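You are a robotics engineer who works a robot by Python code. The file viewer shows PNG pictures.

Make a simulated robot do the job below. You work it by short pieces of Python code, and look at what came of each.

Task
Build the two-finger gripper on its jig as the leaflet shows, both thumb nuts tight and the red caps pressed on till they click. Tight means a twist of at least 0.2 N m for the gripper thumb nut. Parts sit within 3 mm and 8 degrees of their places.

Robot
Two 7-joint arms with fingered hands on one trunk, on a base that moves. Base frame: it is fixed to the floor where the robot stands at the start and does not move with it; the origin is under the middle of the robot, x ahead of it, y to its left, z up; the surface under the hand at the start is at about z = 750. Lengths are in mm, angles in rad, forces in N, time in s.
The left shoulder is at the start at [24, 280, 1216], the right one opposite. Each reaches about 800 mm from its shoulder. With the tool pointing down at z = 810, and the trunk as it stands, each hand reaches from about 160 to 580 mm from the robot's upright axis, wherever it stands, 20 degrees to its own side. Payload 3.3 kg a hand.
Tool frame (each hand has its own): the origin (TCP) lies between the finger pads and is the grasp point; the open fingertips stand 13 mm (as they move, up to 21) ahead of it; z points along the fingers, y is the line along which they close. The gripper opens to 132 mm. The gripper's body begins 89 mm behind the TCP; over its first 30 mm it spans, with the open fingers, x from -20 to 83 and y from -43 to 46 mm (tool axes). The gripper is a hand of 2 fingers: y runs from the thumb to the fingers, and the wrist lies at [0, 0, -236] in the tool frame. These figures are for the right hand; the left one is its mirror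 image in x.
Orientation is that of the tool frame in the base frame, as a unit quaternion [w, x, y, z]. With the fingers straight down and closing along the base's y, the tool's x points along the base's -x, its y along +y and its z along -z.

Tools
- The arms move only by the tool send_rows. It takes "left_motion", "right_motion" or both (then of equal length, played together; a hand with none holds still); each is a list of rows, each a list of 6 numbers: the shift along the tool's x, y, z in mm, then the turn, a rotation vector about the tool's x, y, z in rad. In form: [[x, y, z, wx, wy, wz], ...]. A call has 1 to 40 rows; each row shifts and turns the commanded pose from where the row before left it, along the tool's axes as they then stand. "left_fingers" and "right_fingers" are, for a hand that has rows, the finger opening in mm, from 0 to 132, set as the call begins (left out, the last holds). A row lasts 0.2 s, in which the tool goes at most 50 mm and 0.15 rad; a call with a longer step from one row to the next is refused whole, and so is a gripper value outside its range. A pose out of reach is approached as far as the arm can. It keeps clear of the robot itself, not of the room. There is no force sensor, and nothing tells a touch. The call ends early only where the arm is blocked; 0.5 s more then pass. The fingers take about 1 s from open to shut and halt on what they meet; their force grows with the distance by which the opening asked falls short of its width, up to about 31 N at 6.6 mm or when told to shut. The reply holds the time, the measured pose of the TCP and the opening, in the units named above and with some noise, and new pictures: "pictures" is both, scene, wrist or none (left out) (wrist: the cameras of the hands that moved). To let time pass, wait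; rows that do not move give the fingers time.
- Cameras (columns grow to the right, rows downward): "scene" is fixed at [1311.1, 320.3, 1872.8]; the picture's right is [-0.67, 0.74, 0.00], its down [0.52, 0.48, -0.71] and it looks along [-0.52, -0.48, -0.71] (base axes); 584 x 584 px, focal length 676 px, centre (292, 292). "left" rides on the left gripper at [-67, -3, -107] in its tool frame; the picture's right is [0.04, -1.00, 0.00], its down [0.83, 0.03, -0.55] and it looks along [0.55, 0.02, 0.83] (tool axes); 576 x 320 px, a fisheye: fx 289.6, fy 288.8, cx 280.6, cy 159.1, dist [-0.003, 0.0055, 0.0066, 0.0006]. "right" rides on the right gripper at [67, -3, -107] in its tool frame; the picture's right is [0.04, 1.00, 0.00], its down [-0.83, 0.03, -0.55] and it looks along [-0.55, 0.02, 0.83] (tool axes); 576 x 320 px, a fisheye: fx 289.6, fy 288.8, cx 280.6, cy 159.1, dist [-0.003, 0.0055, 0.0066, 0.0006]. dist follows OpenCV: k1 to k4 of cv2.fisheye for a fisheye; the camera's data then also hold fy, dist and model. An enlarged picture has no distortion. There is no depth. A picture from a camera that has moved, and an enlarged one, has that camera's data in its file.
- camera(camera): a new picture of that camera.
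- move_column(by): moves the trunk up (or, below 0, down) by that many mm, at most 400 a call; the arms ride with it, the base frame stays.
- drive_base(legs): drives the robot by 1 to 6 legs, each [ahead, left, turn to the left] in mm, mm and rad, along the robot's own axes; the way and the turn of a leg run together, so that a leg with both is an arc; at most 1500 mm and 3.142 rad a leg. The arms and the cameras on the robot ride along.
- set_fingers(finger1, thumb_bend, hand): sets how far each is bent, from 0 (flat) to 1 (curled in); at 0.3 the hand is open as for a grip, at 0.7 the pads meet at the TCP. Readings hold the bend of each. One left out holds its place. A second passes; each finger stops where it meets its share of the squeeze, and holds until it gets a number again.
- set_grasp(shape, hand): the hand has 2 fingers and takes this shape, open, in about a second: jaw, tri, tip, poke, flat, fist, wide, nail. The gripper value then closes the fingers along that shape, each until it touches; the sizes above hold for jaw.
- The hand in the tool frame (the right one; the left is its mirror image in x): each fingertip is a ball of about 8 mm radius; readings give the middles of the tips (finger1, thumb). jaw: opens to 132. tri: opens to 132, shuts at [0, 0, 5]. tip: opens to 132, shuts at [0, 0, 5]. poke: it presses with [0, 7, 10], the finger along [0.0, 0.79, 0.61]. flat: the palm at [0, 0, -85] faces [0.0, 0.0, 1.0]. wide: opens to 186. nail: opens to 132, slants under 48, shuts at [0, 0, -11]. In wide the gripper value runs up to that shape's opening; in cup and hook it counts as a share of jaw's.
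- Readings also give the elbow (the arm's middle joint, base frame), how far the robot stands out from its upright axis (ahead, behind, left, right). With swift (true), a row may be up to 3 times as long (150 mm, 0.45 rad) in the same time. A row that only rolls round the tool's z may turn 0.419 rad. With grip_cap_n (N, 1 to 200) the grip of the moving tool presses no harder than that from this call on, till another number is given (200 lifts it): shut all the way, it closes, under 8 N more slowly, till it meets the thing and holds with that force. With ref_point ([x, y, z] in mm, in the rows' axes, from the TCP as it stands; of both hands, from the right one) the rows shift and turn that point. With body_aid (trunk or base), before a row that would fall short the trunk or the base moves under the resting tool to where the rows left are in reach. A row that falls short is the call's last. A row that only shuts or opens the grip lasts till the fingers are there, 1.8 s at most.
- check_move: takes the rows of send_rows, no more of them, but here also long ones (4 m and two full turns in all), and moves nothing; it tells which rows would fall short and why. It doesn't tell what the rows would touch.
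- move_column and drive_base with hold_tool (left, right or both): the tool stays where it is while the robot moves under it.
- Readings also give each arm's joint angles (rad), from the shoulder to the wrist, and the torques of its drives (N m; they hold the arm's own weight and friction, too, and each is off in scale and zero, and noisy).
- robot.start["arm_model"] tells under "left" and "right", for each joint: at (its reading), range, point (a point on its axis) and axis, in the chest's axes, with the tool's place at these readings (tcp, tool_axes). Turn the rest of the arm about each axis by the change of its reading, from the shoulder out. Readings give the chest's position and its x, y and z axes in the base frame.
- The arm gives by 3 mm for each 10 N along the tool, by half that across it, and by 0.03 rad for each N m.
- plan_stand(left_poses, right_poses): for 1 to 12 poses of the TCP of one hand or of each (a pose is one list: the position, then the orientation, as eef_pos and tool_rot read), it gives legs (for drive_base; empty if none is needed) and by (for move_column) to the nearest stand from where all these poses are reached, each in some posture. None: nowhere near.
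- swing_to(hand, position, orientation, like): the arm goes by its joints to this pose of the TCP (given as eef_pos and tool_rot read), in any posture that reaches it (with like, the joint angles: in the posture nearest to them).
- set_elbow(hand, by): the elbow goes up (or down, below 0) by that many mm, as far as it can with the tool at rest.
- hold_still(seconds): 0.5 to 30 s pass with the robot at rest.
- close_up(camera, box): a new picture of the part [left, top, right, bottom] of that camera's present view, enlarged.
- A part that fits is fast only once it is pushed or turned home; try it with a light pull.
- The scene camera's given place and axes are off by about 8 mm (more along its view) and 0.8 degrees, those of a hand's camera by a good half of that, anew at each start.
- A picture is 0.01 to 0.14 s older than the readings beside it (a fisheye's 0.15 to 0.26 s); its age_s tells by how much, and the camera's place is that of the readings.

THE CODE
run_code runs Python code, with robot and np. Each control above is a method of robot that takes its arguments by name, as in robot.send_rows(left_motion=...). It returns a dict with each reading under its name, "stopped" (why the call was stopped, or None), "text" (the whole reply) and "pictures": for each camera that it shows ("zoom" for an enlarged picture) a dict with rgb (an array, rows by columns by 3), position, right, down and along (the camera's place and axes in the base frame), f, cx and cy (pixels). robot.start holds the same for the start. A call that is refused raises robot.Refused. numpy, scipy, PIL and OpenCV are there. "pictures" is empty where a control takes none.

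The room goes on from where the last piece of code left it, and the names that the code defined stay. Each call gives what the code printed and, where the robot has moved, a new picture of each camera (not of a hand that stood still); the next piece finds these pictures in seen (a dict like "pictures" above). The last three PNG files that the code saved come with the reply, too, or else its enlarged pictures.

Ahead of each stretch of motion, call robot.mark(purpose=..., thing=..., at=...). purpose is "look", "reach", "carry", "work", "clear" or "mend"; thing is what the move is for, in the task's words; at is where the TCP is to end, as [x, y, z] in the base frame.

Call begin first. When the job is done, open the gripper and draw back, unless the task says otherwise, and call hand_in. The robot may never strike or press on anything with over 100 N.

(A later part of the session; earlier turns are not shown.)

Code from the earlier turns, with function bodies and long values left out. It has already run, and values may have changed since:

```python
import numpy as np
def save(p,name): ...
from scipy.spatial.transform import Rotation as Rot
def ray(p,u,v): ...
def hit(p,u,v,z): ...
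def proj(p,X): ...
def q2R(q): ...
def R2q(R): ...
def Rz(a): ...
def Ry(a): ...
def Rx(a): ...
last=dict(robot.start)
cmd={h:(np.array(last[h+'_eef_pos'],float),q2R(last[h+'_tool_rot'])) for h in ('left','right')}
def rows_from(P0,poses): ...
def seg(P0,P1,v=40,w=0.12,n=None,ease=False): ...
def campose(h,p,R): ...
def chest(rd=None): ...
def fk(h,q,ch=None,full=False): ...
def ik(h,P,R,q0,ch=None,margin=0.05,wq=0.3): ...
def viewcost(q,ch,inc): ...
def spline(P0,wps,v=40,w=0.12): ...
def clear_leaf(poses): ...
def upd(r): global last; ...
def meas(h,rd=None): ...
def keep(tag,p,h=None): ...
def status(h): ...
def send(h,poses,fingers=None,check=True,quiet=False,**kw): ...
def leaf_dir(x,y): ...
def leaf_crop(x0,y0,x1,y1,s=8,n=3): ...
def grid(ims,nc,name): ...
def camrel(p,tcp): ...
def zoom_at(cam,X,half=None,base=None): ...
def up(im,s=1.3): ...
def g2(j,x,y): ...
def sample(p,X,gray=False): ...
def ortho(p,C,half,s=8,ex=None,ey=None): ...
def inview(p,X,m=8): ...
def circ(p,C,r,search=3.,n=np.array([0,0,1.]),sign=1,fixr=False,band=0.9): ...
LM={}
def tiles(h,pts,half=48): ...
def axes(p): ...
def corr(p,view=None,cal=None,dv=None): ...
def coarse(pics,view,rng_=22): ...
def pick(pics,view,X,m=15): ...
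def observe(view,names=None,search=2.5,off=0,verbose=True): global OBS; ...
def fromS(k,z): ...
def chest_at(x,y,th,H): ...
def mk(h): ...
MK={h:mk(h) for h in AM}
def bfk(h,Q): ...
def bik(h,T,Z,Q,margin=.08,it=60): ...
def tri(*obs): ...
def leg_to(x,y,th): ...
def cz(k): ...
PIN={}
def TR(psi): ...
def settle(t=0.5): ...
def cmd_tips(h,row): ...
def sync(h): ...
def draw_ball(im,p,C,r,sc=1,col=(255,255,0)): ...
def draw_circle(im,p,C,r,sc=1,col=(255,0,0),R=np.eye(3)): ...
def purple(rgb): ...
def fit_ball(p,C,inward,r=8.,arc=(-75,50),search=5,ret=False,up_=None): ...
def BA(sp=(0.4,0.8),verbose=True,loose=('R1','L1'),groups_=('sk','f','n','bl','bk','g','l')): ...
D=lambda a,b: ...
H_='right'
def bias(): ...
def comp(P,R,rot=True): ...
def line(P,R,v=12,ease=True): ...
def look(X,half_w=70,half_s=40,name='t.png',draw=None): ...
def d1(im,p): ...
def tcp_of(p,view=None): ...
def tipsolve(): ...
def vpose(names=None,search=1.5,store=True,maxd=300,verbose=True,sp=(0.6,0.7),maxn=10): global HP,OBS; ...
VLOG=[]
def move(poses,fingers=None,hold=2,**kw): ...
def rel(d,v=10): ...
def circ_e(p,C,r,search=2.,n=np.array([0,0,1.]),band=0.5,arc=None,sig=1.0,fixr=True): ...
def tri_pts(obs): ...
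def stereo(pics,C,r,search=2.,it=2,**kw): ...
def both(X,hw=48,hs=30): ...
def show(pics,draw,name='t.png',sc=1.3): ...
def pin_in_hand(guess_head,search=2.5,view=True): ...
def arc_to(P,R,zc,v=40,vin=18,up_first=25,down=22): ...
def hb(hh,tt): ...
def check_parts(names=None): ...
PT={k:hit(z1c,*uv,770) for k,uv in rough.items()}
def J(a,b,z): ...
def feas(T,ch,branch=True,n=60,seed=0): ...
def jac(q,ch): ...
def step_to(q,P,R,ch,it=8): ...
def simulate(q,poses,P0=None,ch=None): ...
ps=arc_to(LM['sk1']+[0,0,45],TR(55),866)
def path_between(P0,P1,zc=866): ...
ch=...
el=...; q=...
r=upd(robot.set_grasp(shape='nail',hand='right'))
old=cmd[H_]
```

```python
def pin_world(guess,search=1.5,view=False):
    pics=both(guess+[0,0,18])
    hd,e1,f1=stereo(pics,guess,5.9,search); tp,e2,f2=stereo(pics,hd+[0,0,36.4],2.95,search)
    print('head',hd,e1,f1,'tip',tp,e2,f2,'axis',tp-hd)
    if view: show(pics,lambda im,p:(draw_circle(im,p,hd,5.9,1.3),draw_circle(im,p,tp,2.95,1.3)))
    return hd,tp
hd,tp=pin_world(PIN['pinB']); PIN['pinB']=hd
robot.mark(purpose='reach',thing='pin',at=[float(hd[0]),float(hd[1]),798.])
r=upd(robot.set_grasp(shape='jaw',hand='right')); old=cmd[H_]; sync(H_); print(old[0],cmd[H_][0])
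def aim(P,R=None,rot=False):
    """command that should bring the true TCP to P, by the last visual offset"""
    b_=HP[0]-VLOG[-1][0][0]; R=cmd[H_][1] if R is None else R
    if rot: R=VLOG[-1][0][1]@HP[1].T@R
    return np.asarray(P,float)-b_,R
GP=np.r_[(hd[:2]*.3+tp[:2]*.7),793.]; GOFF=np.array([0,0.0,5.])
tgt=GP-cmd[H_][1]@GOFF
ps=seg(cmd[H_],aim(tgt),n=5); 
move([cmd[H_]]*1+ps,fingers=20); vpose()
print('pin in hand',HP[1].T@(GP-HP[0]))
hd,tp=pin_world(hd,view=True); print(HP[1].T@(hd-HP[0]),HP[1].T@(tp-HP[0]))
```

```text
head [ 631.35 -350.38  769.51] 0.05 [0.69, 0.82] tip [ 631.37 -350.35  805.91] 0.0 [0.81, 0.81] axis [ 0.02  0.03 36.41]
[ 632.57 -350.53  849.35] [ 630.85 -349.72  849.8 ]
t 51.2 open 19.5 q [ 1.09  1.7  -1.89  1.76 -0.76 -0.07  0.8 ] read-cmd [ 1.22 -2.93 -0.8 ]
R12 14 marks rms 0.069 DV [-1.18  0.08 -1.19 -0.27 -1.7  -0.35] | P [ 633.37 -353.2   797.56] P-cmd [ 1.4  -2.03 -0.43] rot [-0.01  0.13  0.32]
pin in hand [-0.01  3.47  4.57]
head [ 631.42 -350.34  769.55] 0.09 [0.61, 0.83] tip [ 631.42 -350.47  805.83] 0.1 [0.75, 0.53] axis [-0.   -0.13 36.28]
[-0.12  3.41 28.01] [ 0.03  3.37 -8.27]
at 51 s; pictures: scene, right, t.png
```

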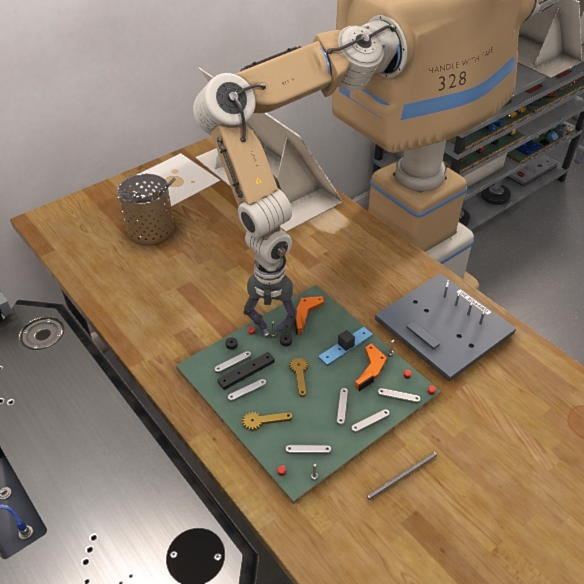

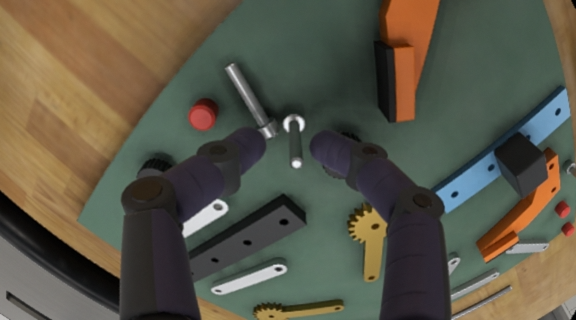

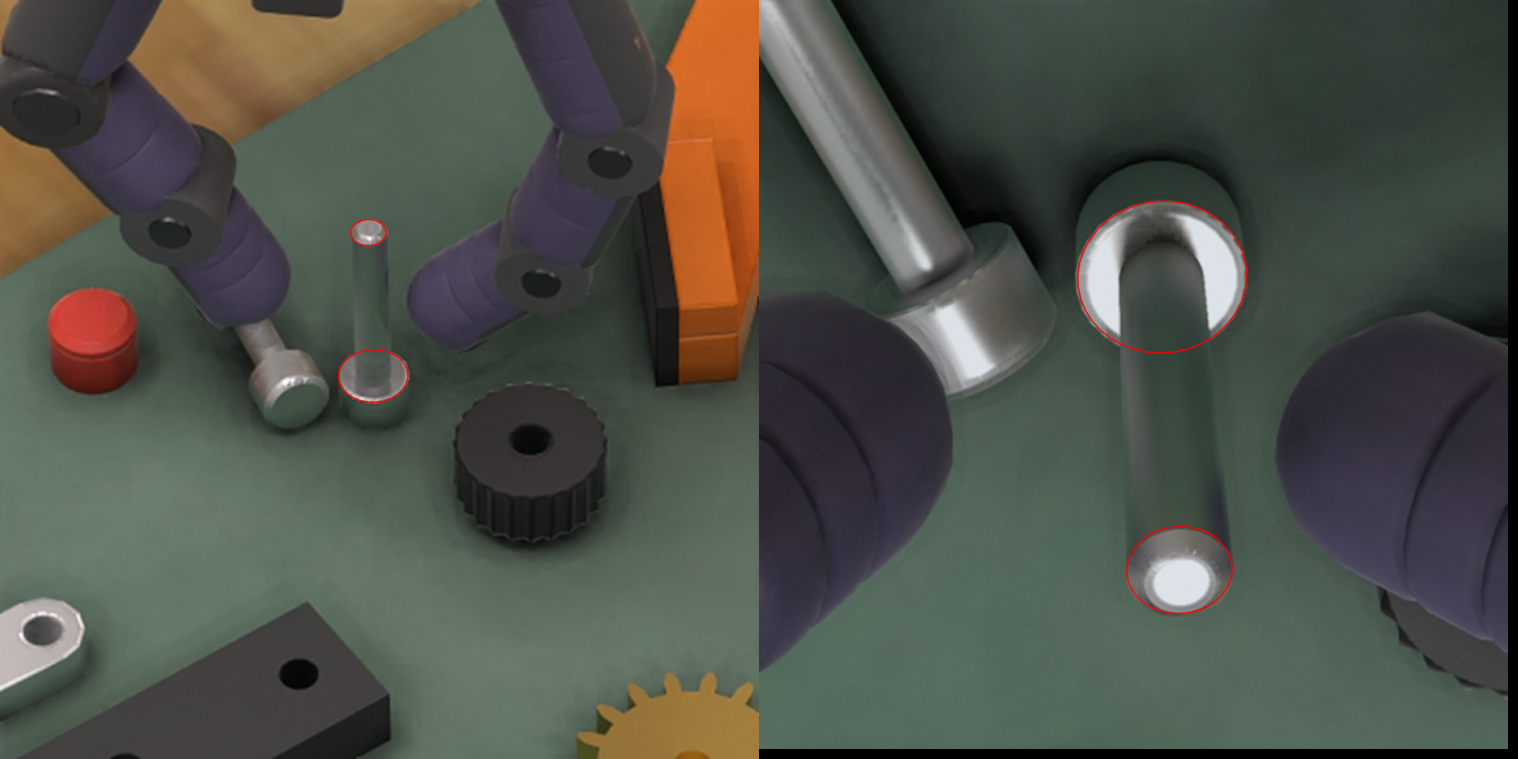

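```python
GP=np.r_[(hd[:2]*.5+tp[:2]*.5),793.]
d=HP[1].T@(GP-HP[0])-np.array([0,-0.2,4.57]); print(d)
move(rel(HP[1]@d)); vpose()
print('pin in hand',HP[1].T@(GP-HP[0]))
hd2,tp2=pin_world(hd,view=True); print(HP[1].T@(hd2-HP[0]),HP[1].T@(tp2-HP[0]))
```

```text
[-0.03  3.6  -0.  ]
t 51.9 open 19.5 q [ 1.09  1.69 -1.88  1.76 -0.77 -0.08  0.81] read-cmd [ 1.58 -2.28 -1.7 ]
R13 13 marks rms 0.046 DV [ 0.26 -0.27 -0.68  0.61 -1.06 -0.5 ] | P [ 630.61 -349.45  796.97] P-cmd [ 0.69 -1.23 -1.04] rot [-0.01  0.13  0.32]
pin in hand [-0.11 -1.26  3.97]
head [ 631.39 -350.36  769.57] 0.07 [0.67, 0.79] tip [ 631.43 -350.33  805.94] 0.04 [0.72, 0.67] axis [ 0.03  0.03 36.38]
[-0.17 -1.24 27.4 ] [-0.13 -1.17 -8.98]
at 52 s; pictures: scene, right, t.png
```

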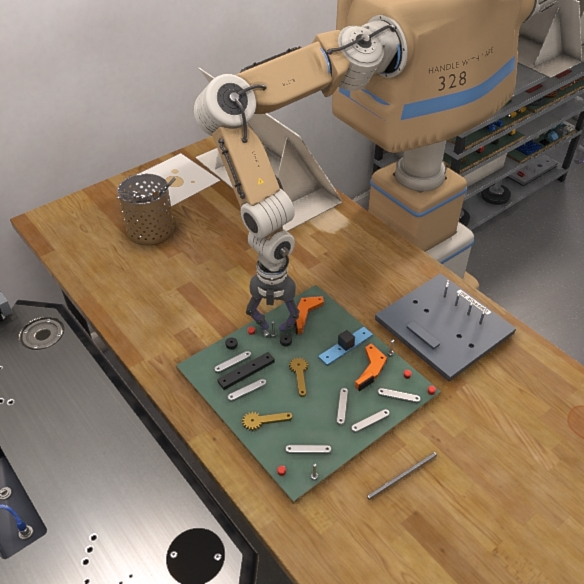

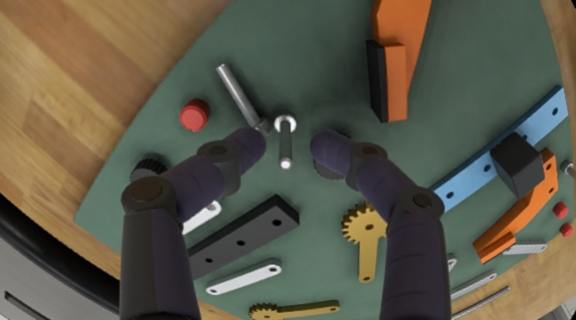

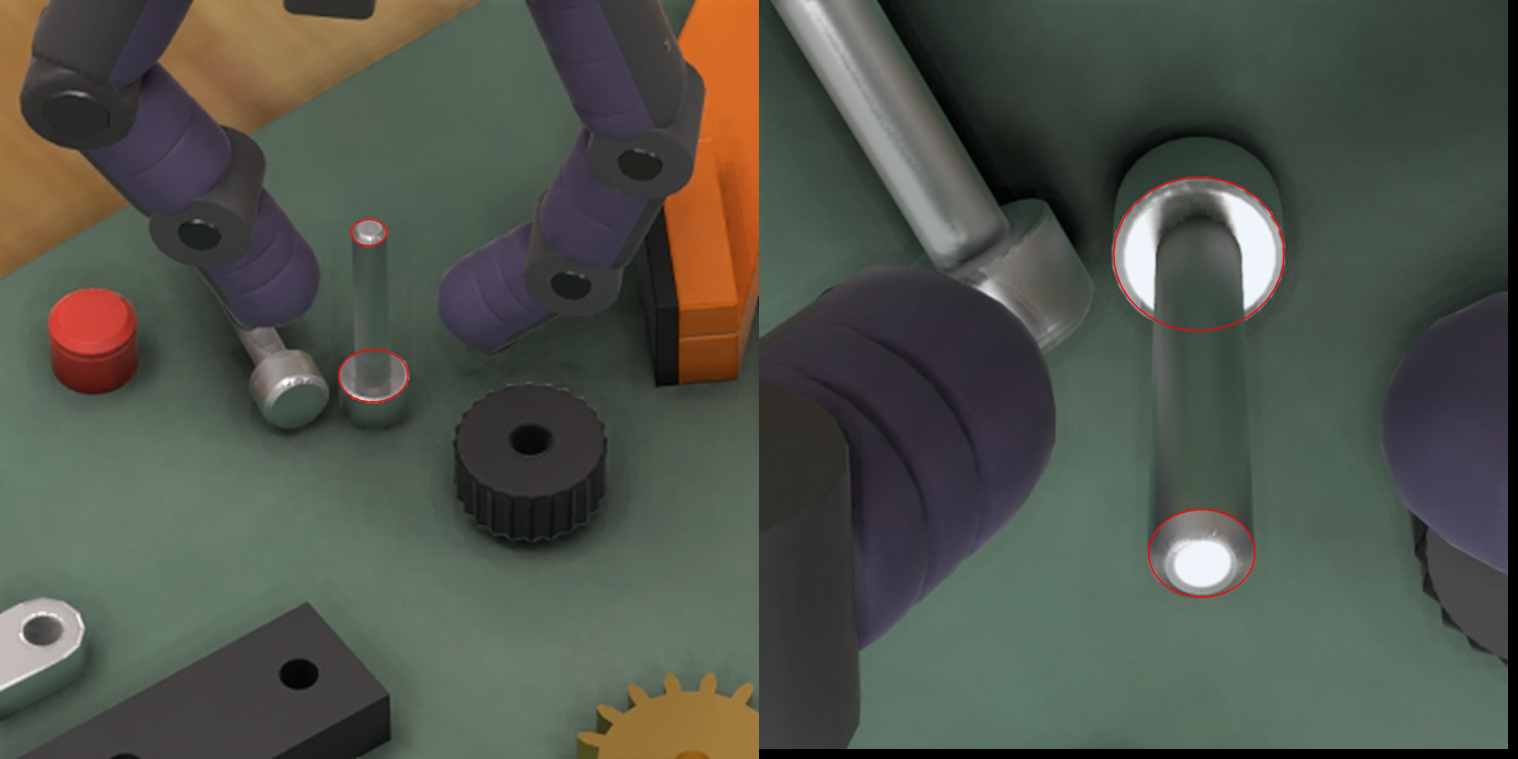

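```python
settle(0.6); vpose(); e=HP[1].T@(GP-HP[0]); print('pin in hand',e)
if abs(e[0])<0.45 and abs(e[1])<1.5:
    move([cmd[H_]],fingers=0,hold=0,grip_cap_n=5); print(last['right_fingertips'],last['right_bend']); vpose()
    hh,tt=pin_in_hand(hd2,search=2.5)
```

```text
R14 13 marks rms 0.051 DV [ 0.29 -0.23 -0.67  0.79 -1.08 -0.43] | P [ 630.76 -349.5   796.99] P-cmd [ 0.84 -1.28 -1.01] rot [-0.    0.13  0.31]
pin in hand [-0.02 -1.13  3.99]
t 54.0 open 0.7 q [ 1.09  1.69 -1.88  1.76 -0.77 -0.08  0.81] read-cmd [ 1.58 -2.38 -1.7 ]
[[-0.2, 8.8, 4.8], [0.0, -8.9, 4.7]] [0.69, 0.7]
R15 13 marks rms 0.05 DV [ 0.47 -0.21 -0.59  0.67 -0.7  -0.27] | P [ 630.9  -349.49  796.94] P-cmd [ 0.97 -1.28 -1.06] rot [-0.01  0.15  0.32]
head [ 631.26 -349.72  770.03] 0.31 [0.74, 0.85] tip [ 631.1  -349.44  806.49] 0.37 [0.75, 0.75] axis [-0.16  0.28 36.46] | in hand [-0.24 -0.44 26.91] [-0.17 -0.06 -9.55]
at 54 s; pictures: scene, right, t.png
```

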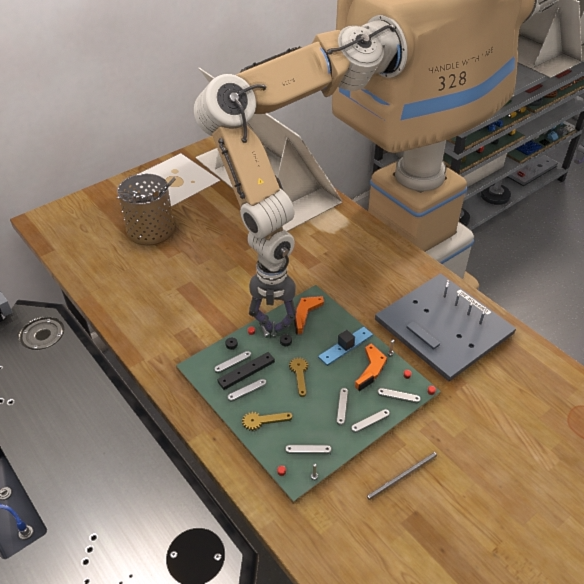

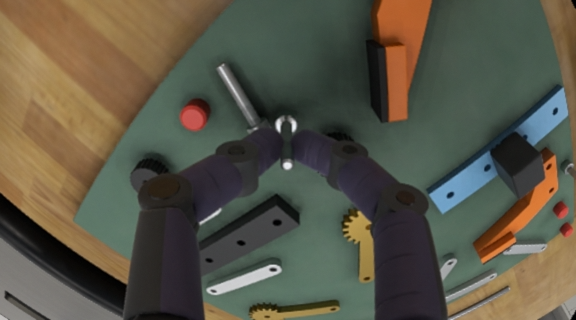

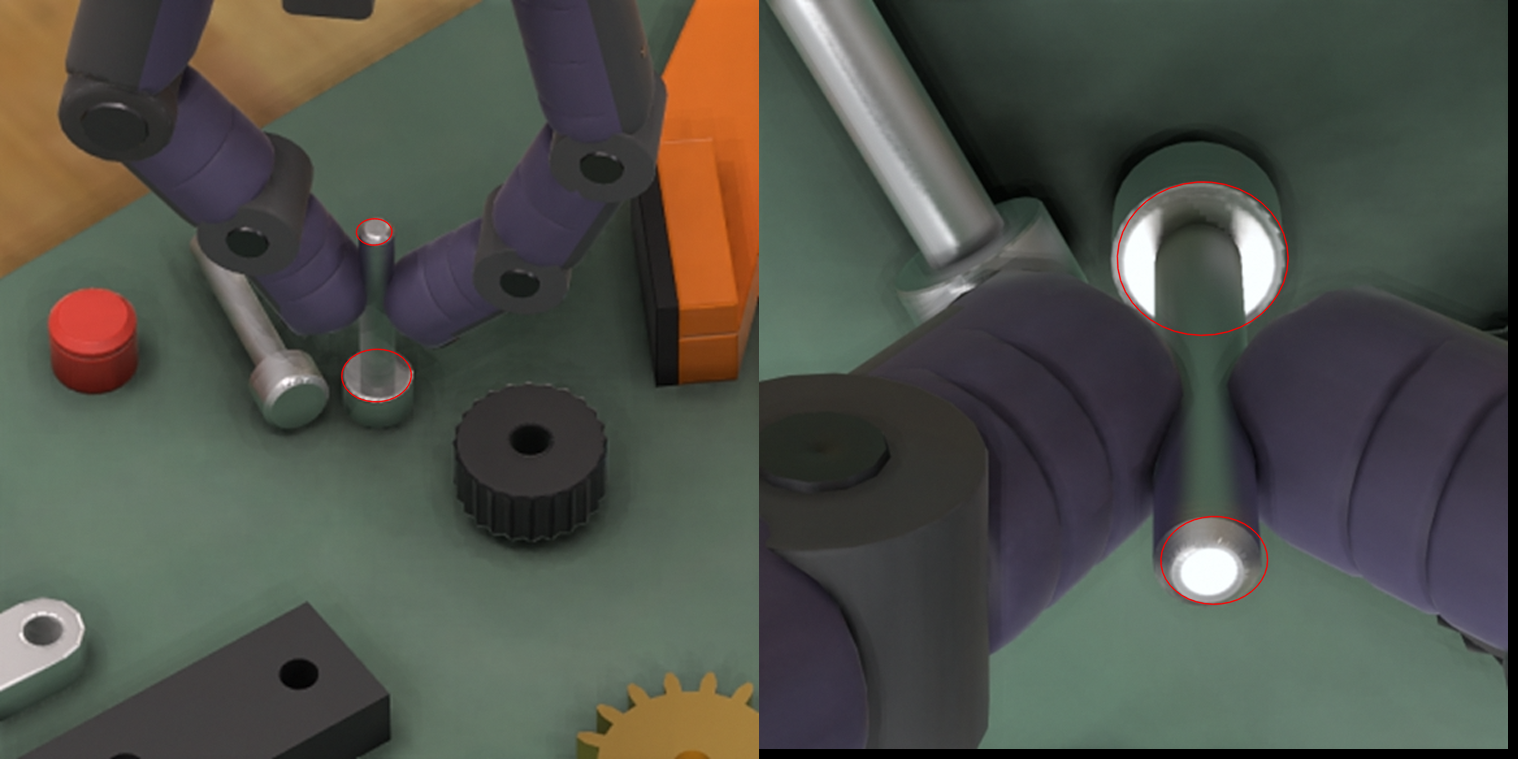

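```python
robot.mark(purpose='carry',thing='pin',at=[float(LM['sk1'][0]),float(LM['sk1'][1]),797.])
move(rel([0,0,48],v=8),hold=3); print(last['right_fingertips'],last['right_bend']); vpose()
hh,tt=pin_in_hand(HP[0]+HP[1]@hh,search=2.5)
```

```text
t 55.9 open 0.6 q [ 1.14  1.8  -1.72  1.88 -0.98 -0.07  0.83] read-cmd [-0.72 -1.08 -0.5 ]
[[0.0, 8.6, 6.4], [0.0, -8.9, 4.7]] [0.69, 0.7]
R16 10 marks rms 0.045 DV [-1.09  0.27 -0.35 -0.15 -0.19 -0.01] | P [ 629.63 -349.4   845.37] P-cmd [-0.29 -1.18 -0.63] rot [0.06 0.1  0.3 ]
head [ 629.8  -349.39  818.06] 0.08 [0.76, 0.78] tip [ 629.49 -348.83  854.48] 0.08 [0.75, 0.9] axis [-0.31  0.57 36.42] | in hand [-0.17 -0.15 27.31] [-0.2   0.57 -9.11]
at 56 s; pictures: scene, right, t.png
```

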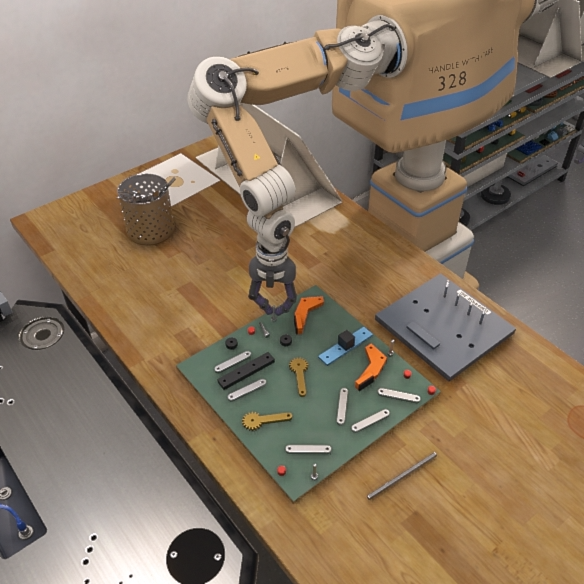

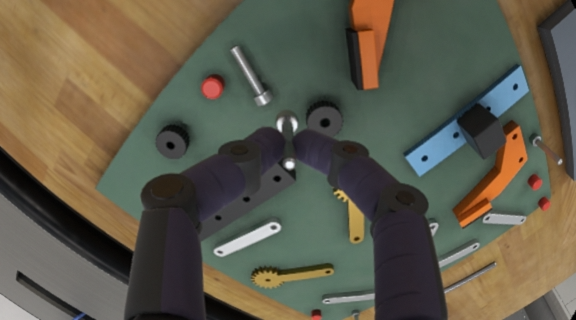

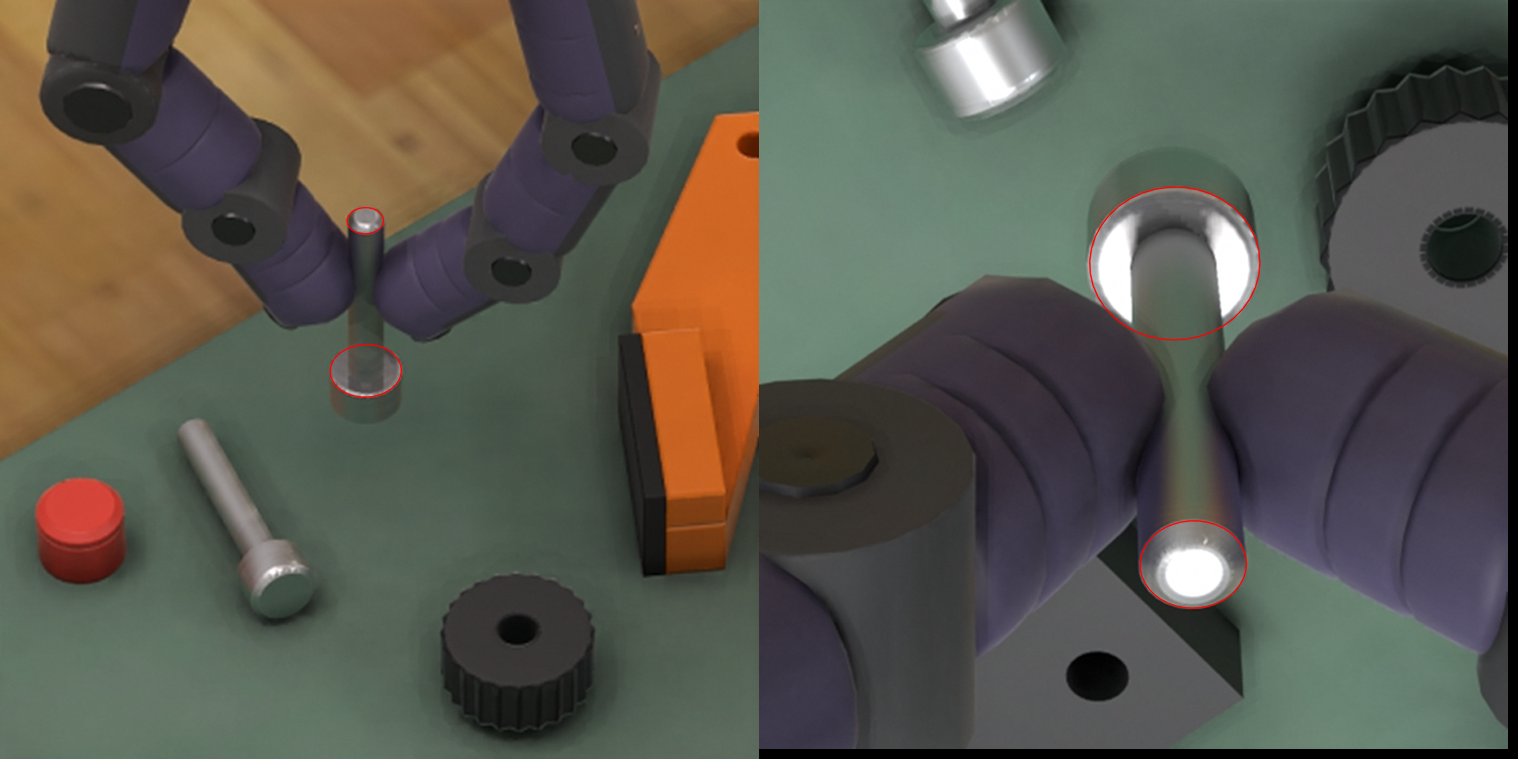

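```python
Pm_=np.array([500,-271,842.])
ps=seg(cmd[H_],(Pm_,TR(45)),v=22)
o,w,mm=simulate(np.array(last['right_joint angles']),ps+seg(ps[-1],(LM['sk1']+[0,0,42],TR(55)),v=22)); print(o[-1],w,mm)
move(ps,hold=3); print(last['right_fingertips'],last['right_bend']); vpose()
hh,tt=pin_in_hand(HP[0]+HP[1]@hh,search=2.5)
```

```text
[ 1.19  0.77 -1.69  2.05 -1.35 -0.42  1.69] 3.745929548318867e-11 0.11688544051137217
t 58.0 open 0.6 q [ 1.13  1.47 -1.62  2.21 -1.18 -0.33  1.28] read-cmd [ 1.  -1.4 -0.2]
[[0.0, 8.6, 6.4], [0.0, -8.9, 4.7]] [0.69, 0.7]
R17 9 marks rms 0.048 DV [ 0.05  1.13  0.28 -0.05 -0.84  1.64] | P [ 500.24 -271.07  842.48] P-cmd [ 0.24 -0.07  0.48] rot [0.01 0.15 0.02]
head [ 500.6  -271.34  815.32] 0.16 [0.47, 0.78] tip [ 499.98 -270.7   851.74] 0.15 [0.74, 0.96] axis [-0.62  0.65 36.42] | in hand [-0.1  -0.5  27.16] [-0.06  0.47 -9.26]
at 58 s; pictures: scene, right, t.png
```

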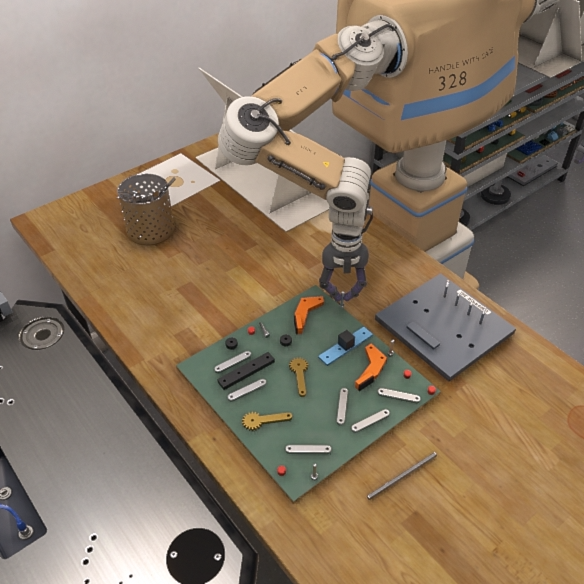

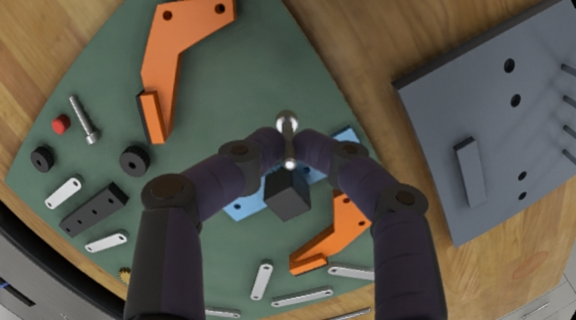

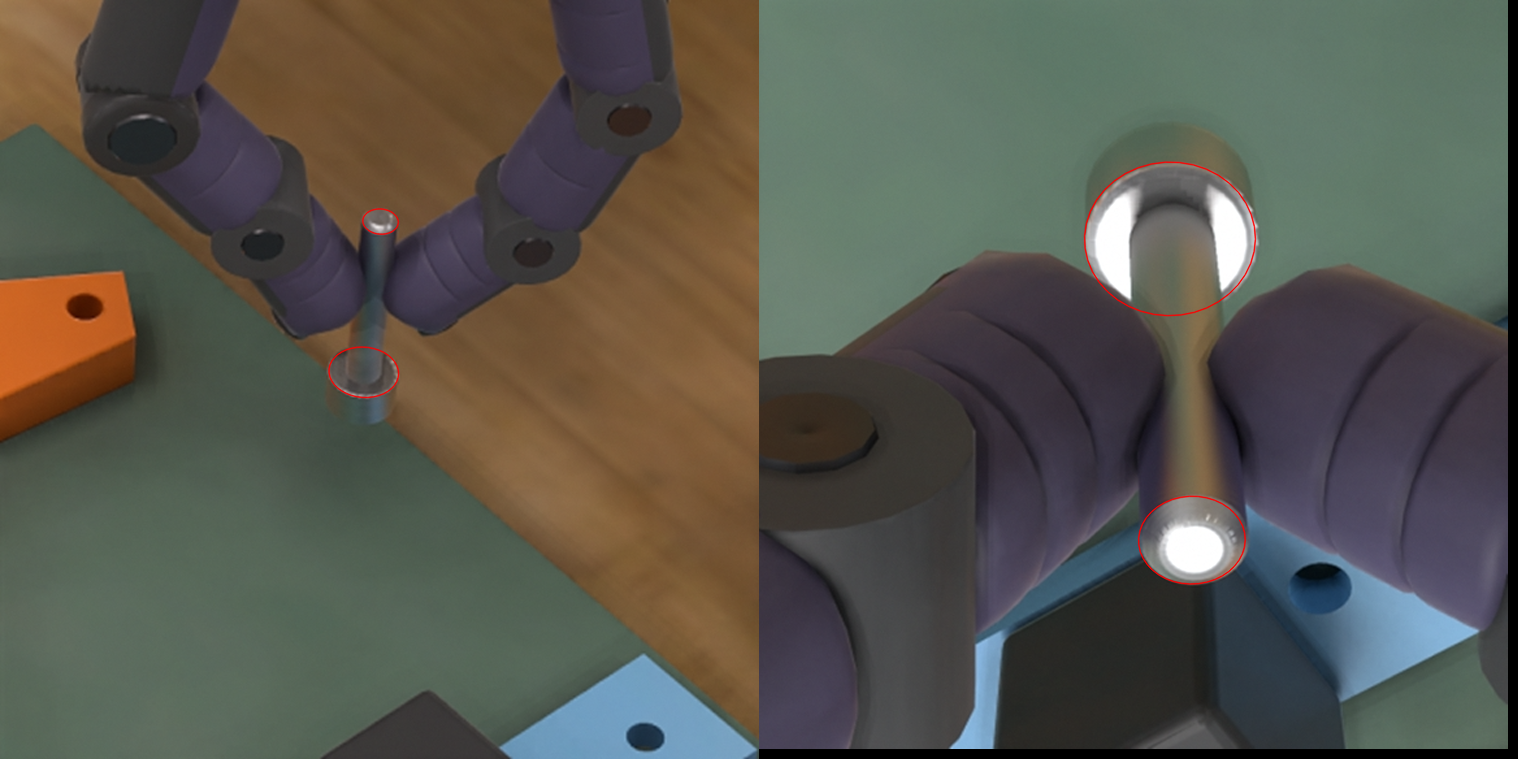

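```python
def hb(hh,tt): return hh+(hh-tt)/np.linalg.norm(hh-tt)*7.0
R_=TR(55); tgt=LM['sk1']+[0,0,4.5]-R_@hb(hh,tt); print(tgt)
ps=spline(cmd[H_],[(np.r_[tgt[:2]+[25,-14],838],TR(54)),(np.r_[tgt[:2],826],R_),(tgt,R_)],v=20)
move(ps,hold=3); vpose()
hh,tt=pin_in_hand(HP[0]+HP[1]@hh,search=2.)
print('head bottom - socket',HP[0]+HP[1]@hb(hh,tt)-LM['sk1'])
```

```text
[ 347.92 -179.51  808.73]
t 60.7 open 0.5 q [ 1.35  0.74 -1.92  2.09 -1.2  -0.4   1.73] read-cmd [ 1.58 -1.39 -1.33]
R18 4 marks rms 0.06 DV [ 1.54 -0.91 -1.15 -0.5  -0.61  0.28] | P [ 348.56 -180.28  807.31] P-cmd [ 0.64 -0.77 -1.42] rot [0.02 0.1  0.12]
head [ 348.62 -180.06  780.14] 0.39 [0.69, 0.76] tip [ 347.73 -179.54  816.49] 0.34 [0.68, 0.67] axis [-0.89  0.52 36.34] | in hand [-0.23  0.02 27.17] [-0.13  1.11 -9.17]
head bottom - socket [ 0.25 -0.35  3.07]
at 61 s; pictures: scene, right, t.png
```

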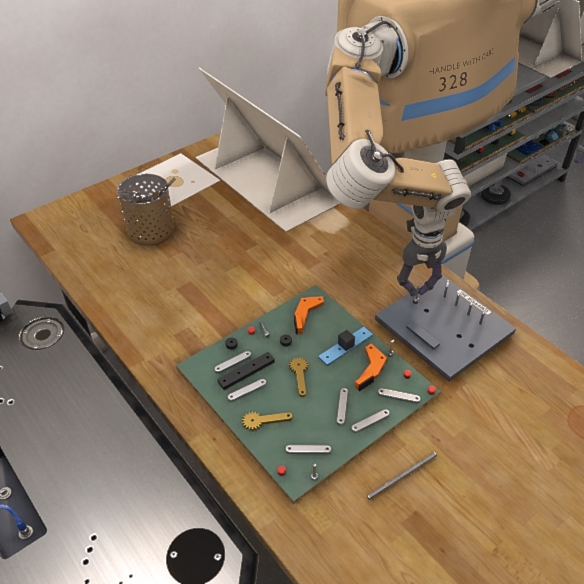

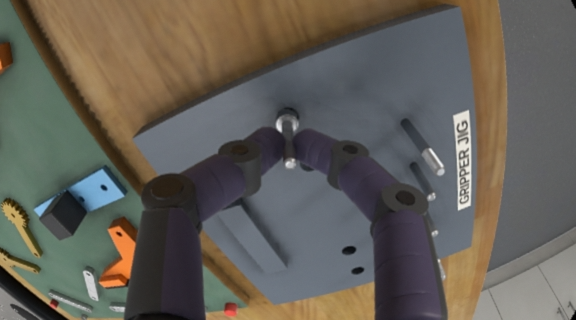

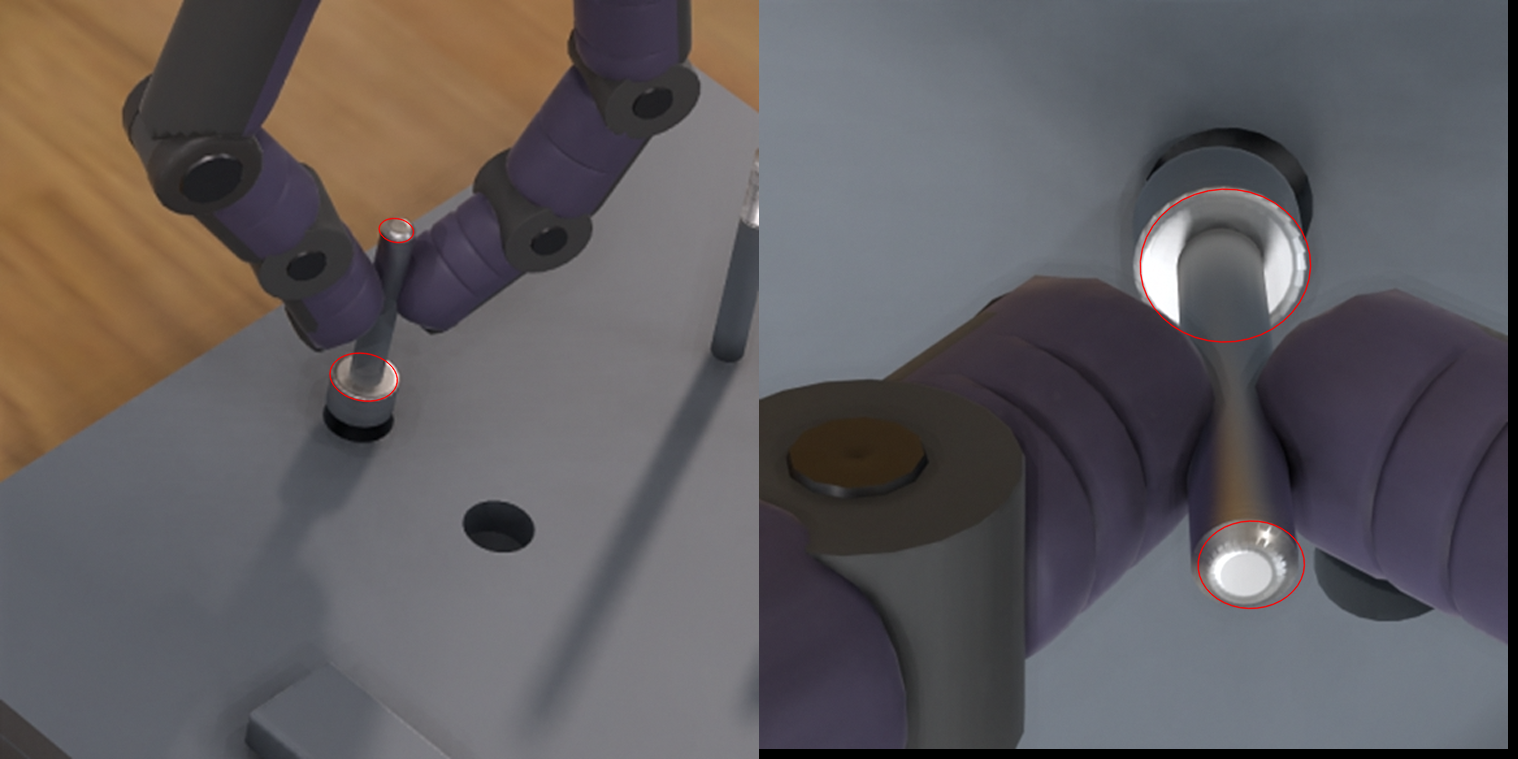

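```python
def rel_meas(sk,hd):
    pics=both(hd+[0,0,10]); out=[]
    for p in pics:
        dv=p['position']-sk; dv[2]=0
        s_=circ_e(p,sk,6.27,1.2,arc=(dv,65)); h_=circ_e(p,hd,5.9,1.5); t_=circ_e(p,hd+(HP[1]@(tt-hh)),2.95,1.5)
        print('  sock',s_[0]-sk,round(s_[3],2),'head-sock',h_[0]-s_[0],round(h_[3],2),'tool',HP[1].T@(h_[0]-s_[0]),'tip',HP[1].T@(t_[0]-s_[0]))
    return pics
for i in range(3):
    if i: settle(0.5); vpose()
    print(last['time_s'],last['right_fingertips']); pics=rel_meas(LM['sk1'],HP[0]+HP[1]@hh)
hh,tt=pin_in_hand(HP[0]+HP[1]@hh,search=2.)
print('head bottom - socket',HP[0]+HP[1]@hb(hh,tt)-LM['sk1'])
```

```text
60.7 [[0.0, 8.6, 6.4], [0.0, -8.9, 4.7]]
  sock [-0.21  0.05  0.  ] 0.96 head-sock [-0.02 -0.02 10.07] 0.67 tool [  0.04   0.03 -10.07] tip [  0.16   1.06 -46.41]
  sock [-0.01  0.14  0.  ] 0.92 head-sock [ 0.28 -0.71 10.07] 0.76 tool [  0.43  -0.62 -10.07] tip [  0.49   0.5  -46.41]
R19 4 marks rms 0.058 DV [ 0.82 -0.03 -0.91 -0.78 -0.67  0.5 ] | P [ 348.   -179.44  807.67] P-cmd [ 0.08  0.06 -1.06] rot [0.05 0.11 0.13]
61.2 [[0.0, 8.6, 6.4], [0.0, -8.9, 4.7]]
  sock [-0.21 -0.02  0.  ] 0.96 head-sock [-0.09  0.45 10.42] 0.72 tool [ -0.32   0.35 -10.42] tip [ -0.02   1.4  -46.76]
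  sock [0.01 0.02 0.  ] 1.0 head-sock [-0.28  0.23 10.42] 0.79 tool [ -0.02   0.38 -10.42] tip [  0.08   1.51 -46.76]
R20 4 marks rms 0.059 DV [ 0.73 -0.03 -0.84 -0.53 -0.48  0.39] | P [ 348.01 -179.53  807.74] P-cmd [ 0.09 -0.02 -0.99] rot [0.06 0.12 0.12]
61.7 [[0.0, 8.6, 6.4], [0.0, -8.9, 4.7]]
  sock [-0.2   0.02  0.  ] 0.96 head-sock [ 0.05  0.42 10.49] 0.65 tool [ -0.37   0.22 -10.49] tip [ -0.12   1.3  -46.83]
  sock [-0.03  0.03  0.  ] 1.0 head-sock [-0.23  0.13 10.49] 0.78 tool [  0.03   0.29 -10.49] tip [  0.13   1.42 -46.83]
head [ 348.26 -179.49  780.42] 0.04 [0.74, 0.78] tip [ 347.39 -179.02  816.84] 0.01 [0.65, 0.6] axis [-0.88  0.48 36.42] | in hand [-0.18 -0.25 27.32] [-0.06  0.82 -9.1 ]
head bottom - socket [-0.12  0.22  3.35]
at 62 s; pictures: scene, t.png
```

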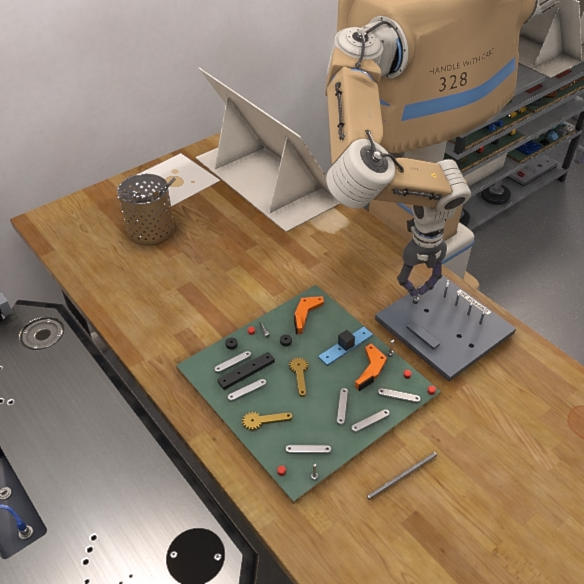

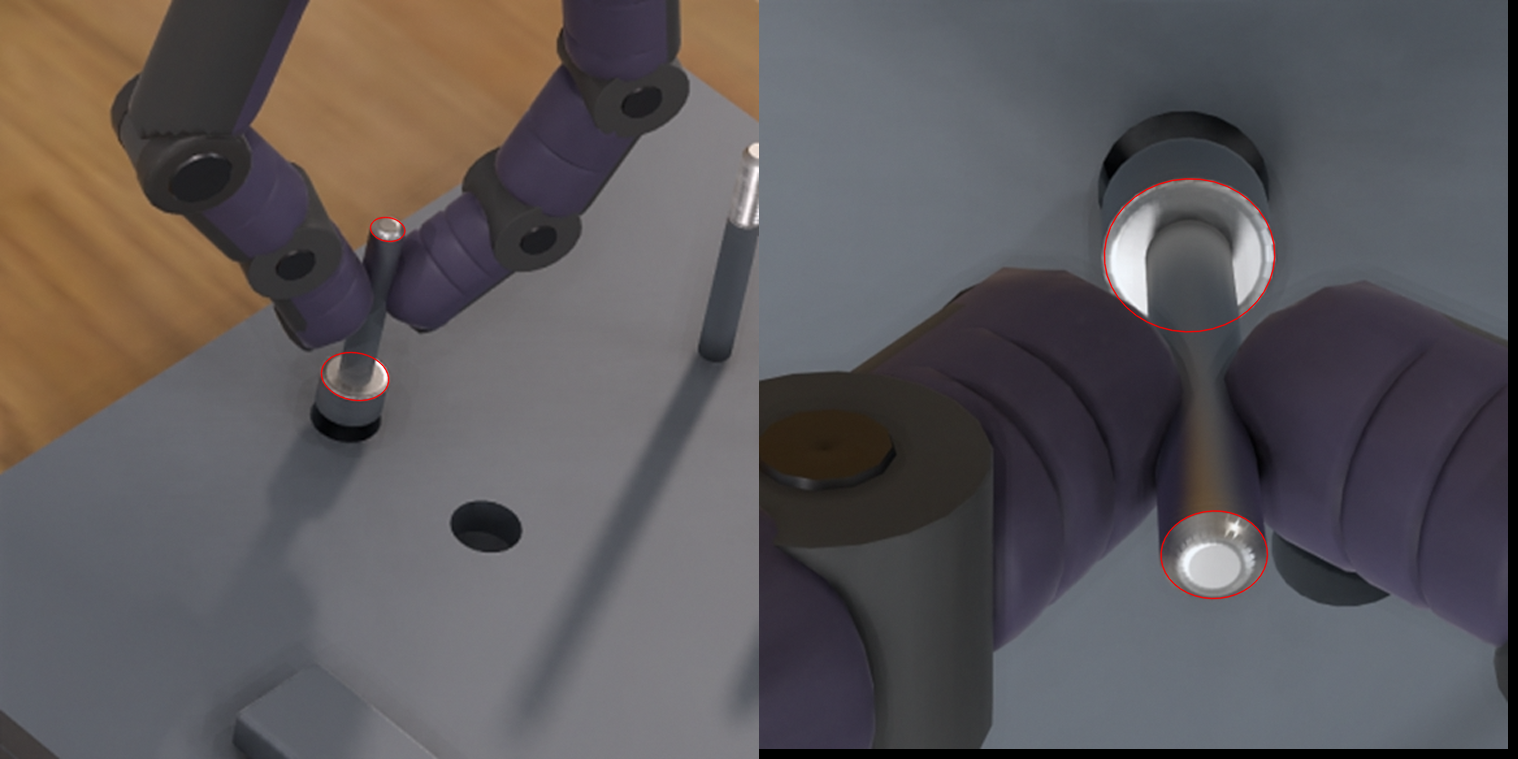

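```python
move(rel([0.1,-0.2,-10.0],v=2.5),hold=4); vpose()
hh2,tt2=pin_in_hand(HP[0]+HP[1]@hh,search=2.)
```

```text
t 63.6 open 0.5 q [ 1.32  0.74 -1.93  2.06 -1.18 -0.42  1.71] read-cmd [ 1.38  0.41 -0.03]
R21 4 marks rms 0.057 DV [-0.53  1.21  0.35 -0.1  -0.6   0.28] | P [ 347.92 -179.73  799.18] P-cmd [-0.1  -0.02  0.45] rot [-0.02  0.22  0.15]
head [ 348.18 -179.66  771.61] 0.06 [0.67, 0.69] tip [ 347.37 -179.14  808.12] 0.01 [0.68, 0.64] axis [-0.81  0.52 36.51] | in hand [-0.28 -0.25 27.57] [-0.15  0.82 -8.93]
at 64 s; pictures: scene, right, t.png
```

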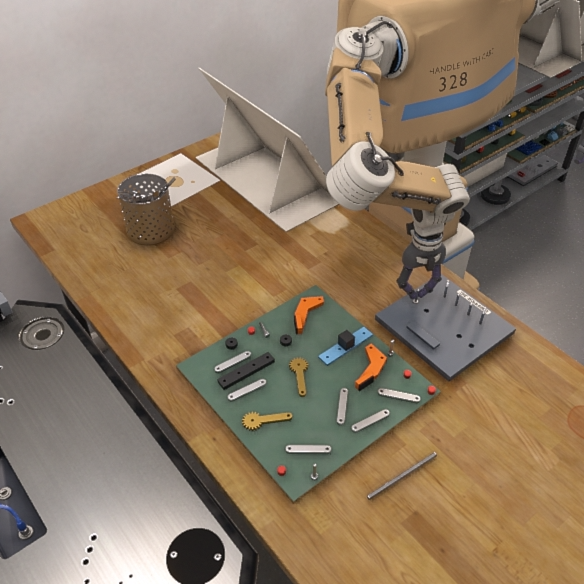

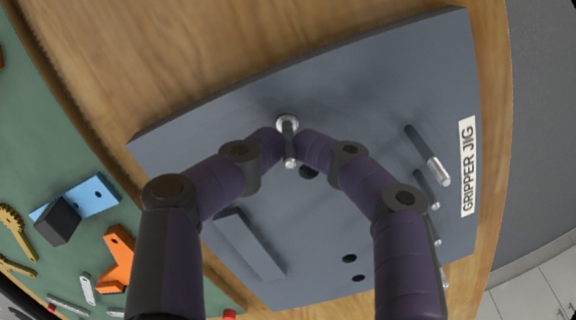

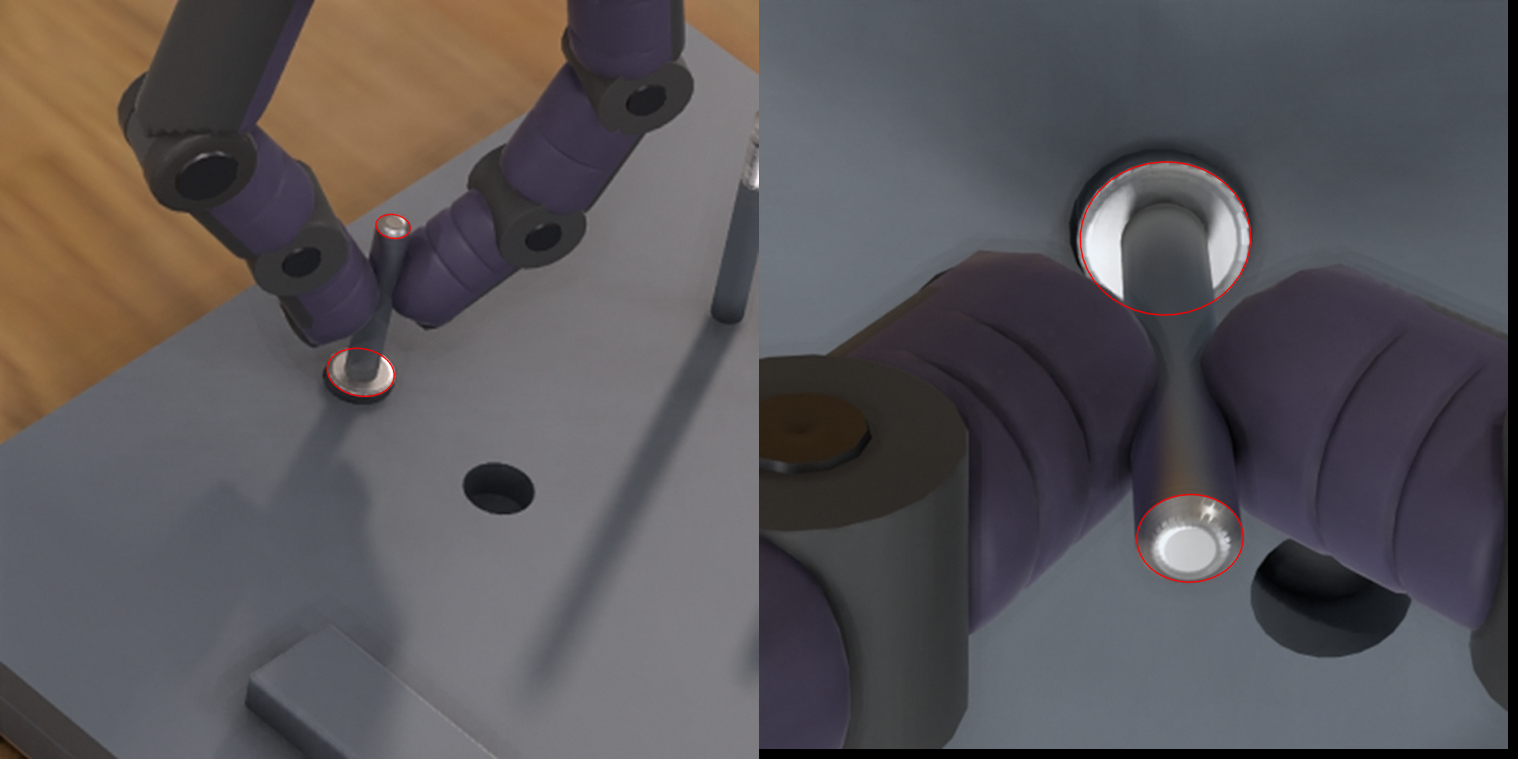

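```python
move(rel([0,0,-2.6],v=1.5),hold=2)
robot.mark(purpose='clear',thing='pin',at=[float(x) for x in cmd[H_][0]+[0,0,45]])
move([cmd[H_]],fingers=20,hold=3); vpose()
hd,tp=pin_world(LM['sk1']+[0,0,-.5],view=True); print(hd-LM['sk1'],tp-LM['sk1'])
```

```text
t 64.5 open 0.6 q [ 1.32  0.74 -1.93  2.05 -1.17 -0.42  1.7 ] read-cmd [ 0.18 -0.89  1.47]
t 66.1 open 19.9 q [ 1.31  0.74 -1.93  2.05 -1.17 -0.42  1.7 ] read-cmd [ 0.08 -0.89  1.07]
R22 5 marks rms 0.045 DV [ 0.09  0.24 -1.47 -0.07 -0.44 -0.02] | P [ 348.16 -179.77  796.17] P-cmd [ 0.14 -0.06  0.04] rot [0.04 0.15 0.17]
head [ 348.32 -179.7   769.87] 0.06 [0.79, 0.93] tip [ 348.31 -179.68  805.98] 0.07 [0.72, 0.64] axis [-0.02  0.03 36.11]
[-0.22  0.11 -0.2 ] [-0.24  0.14 35.9 ]
at 66 s; pictures: scene, right, t.png
```

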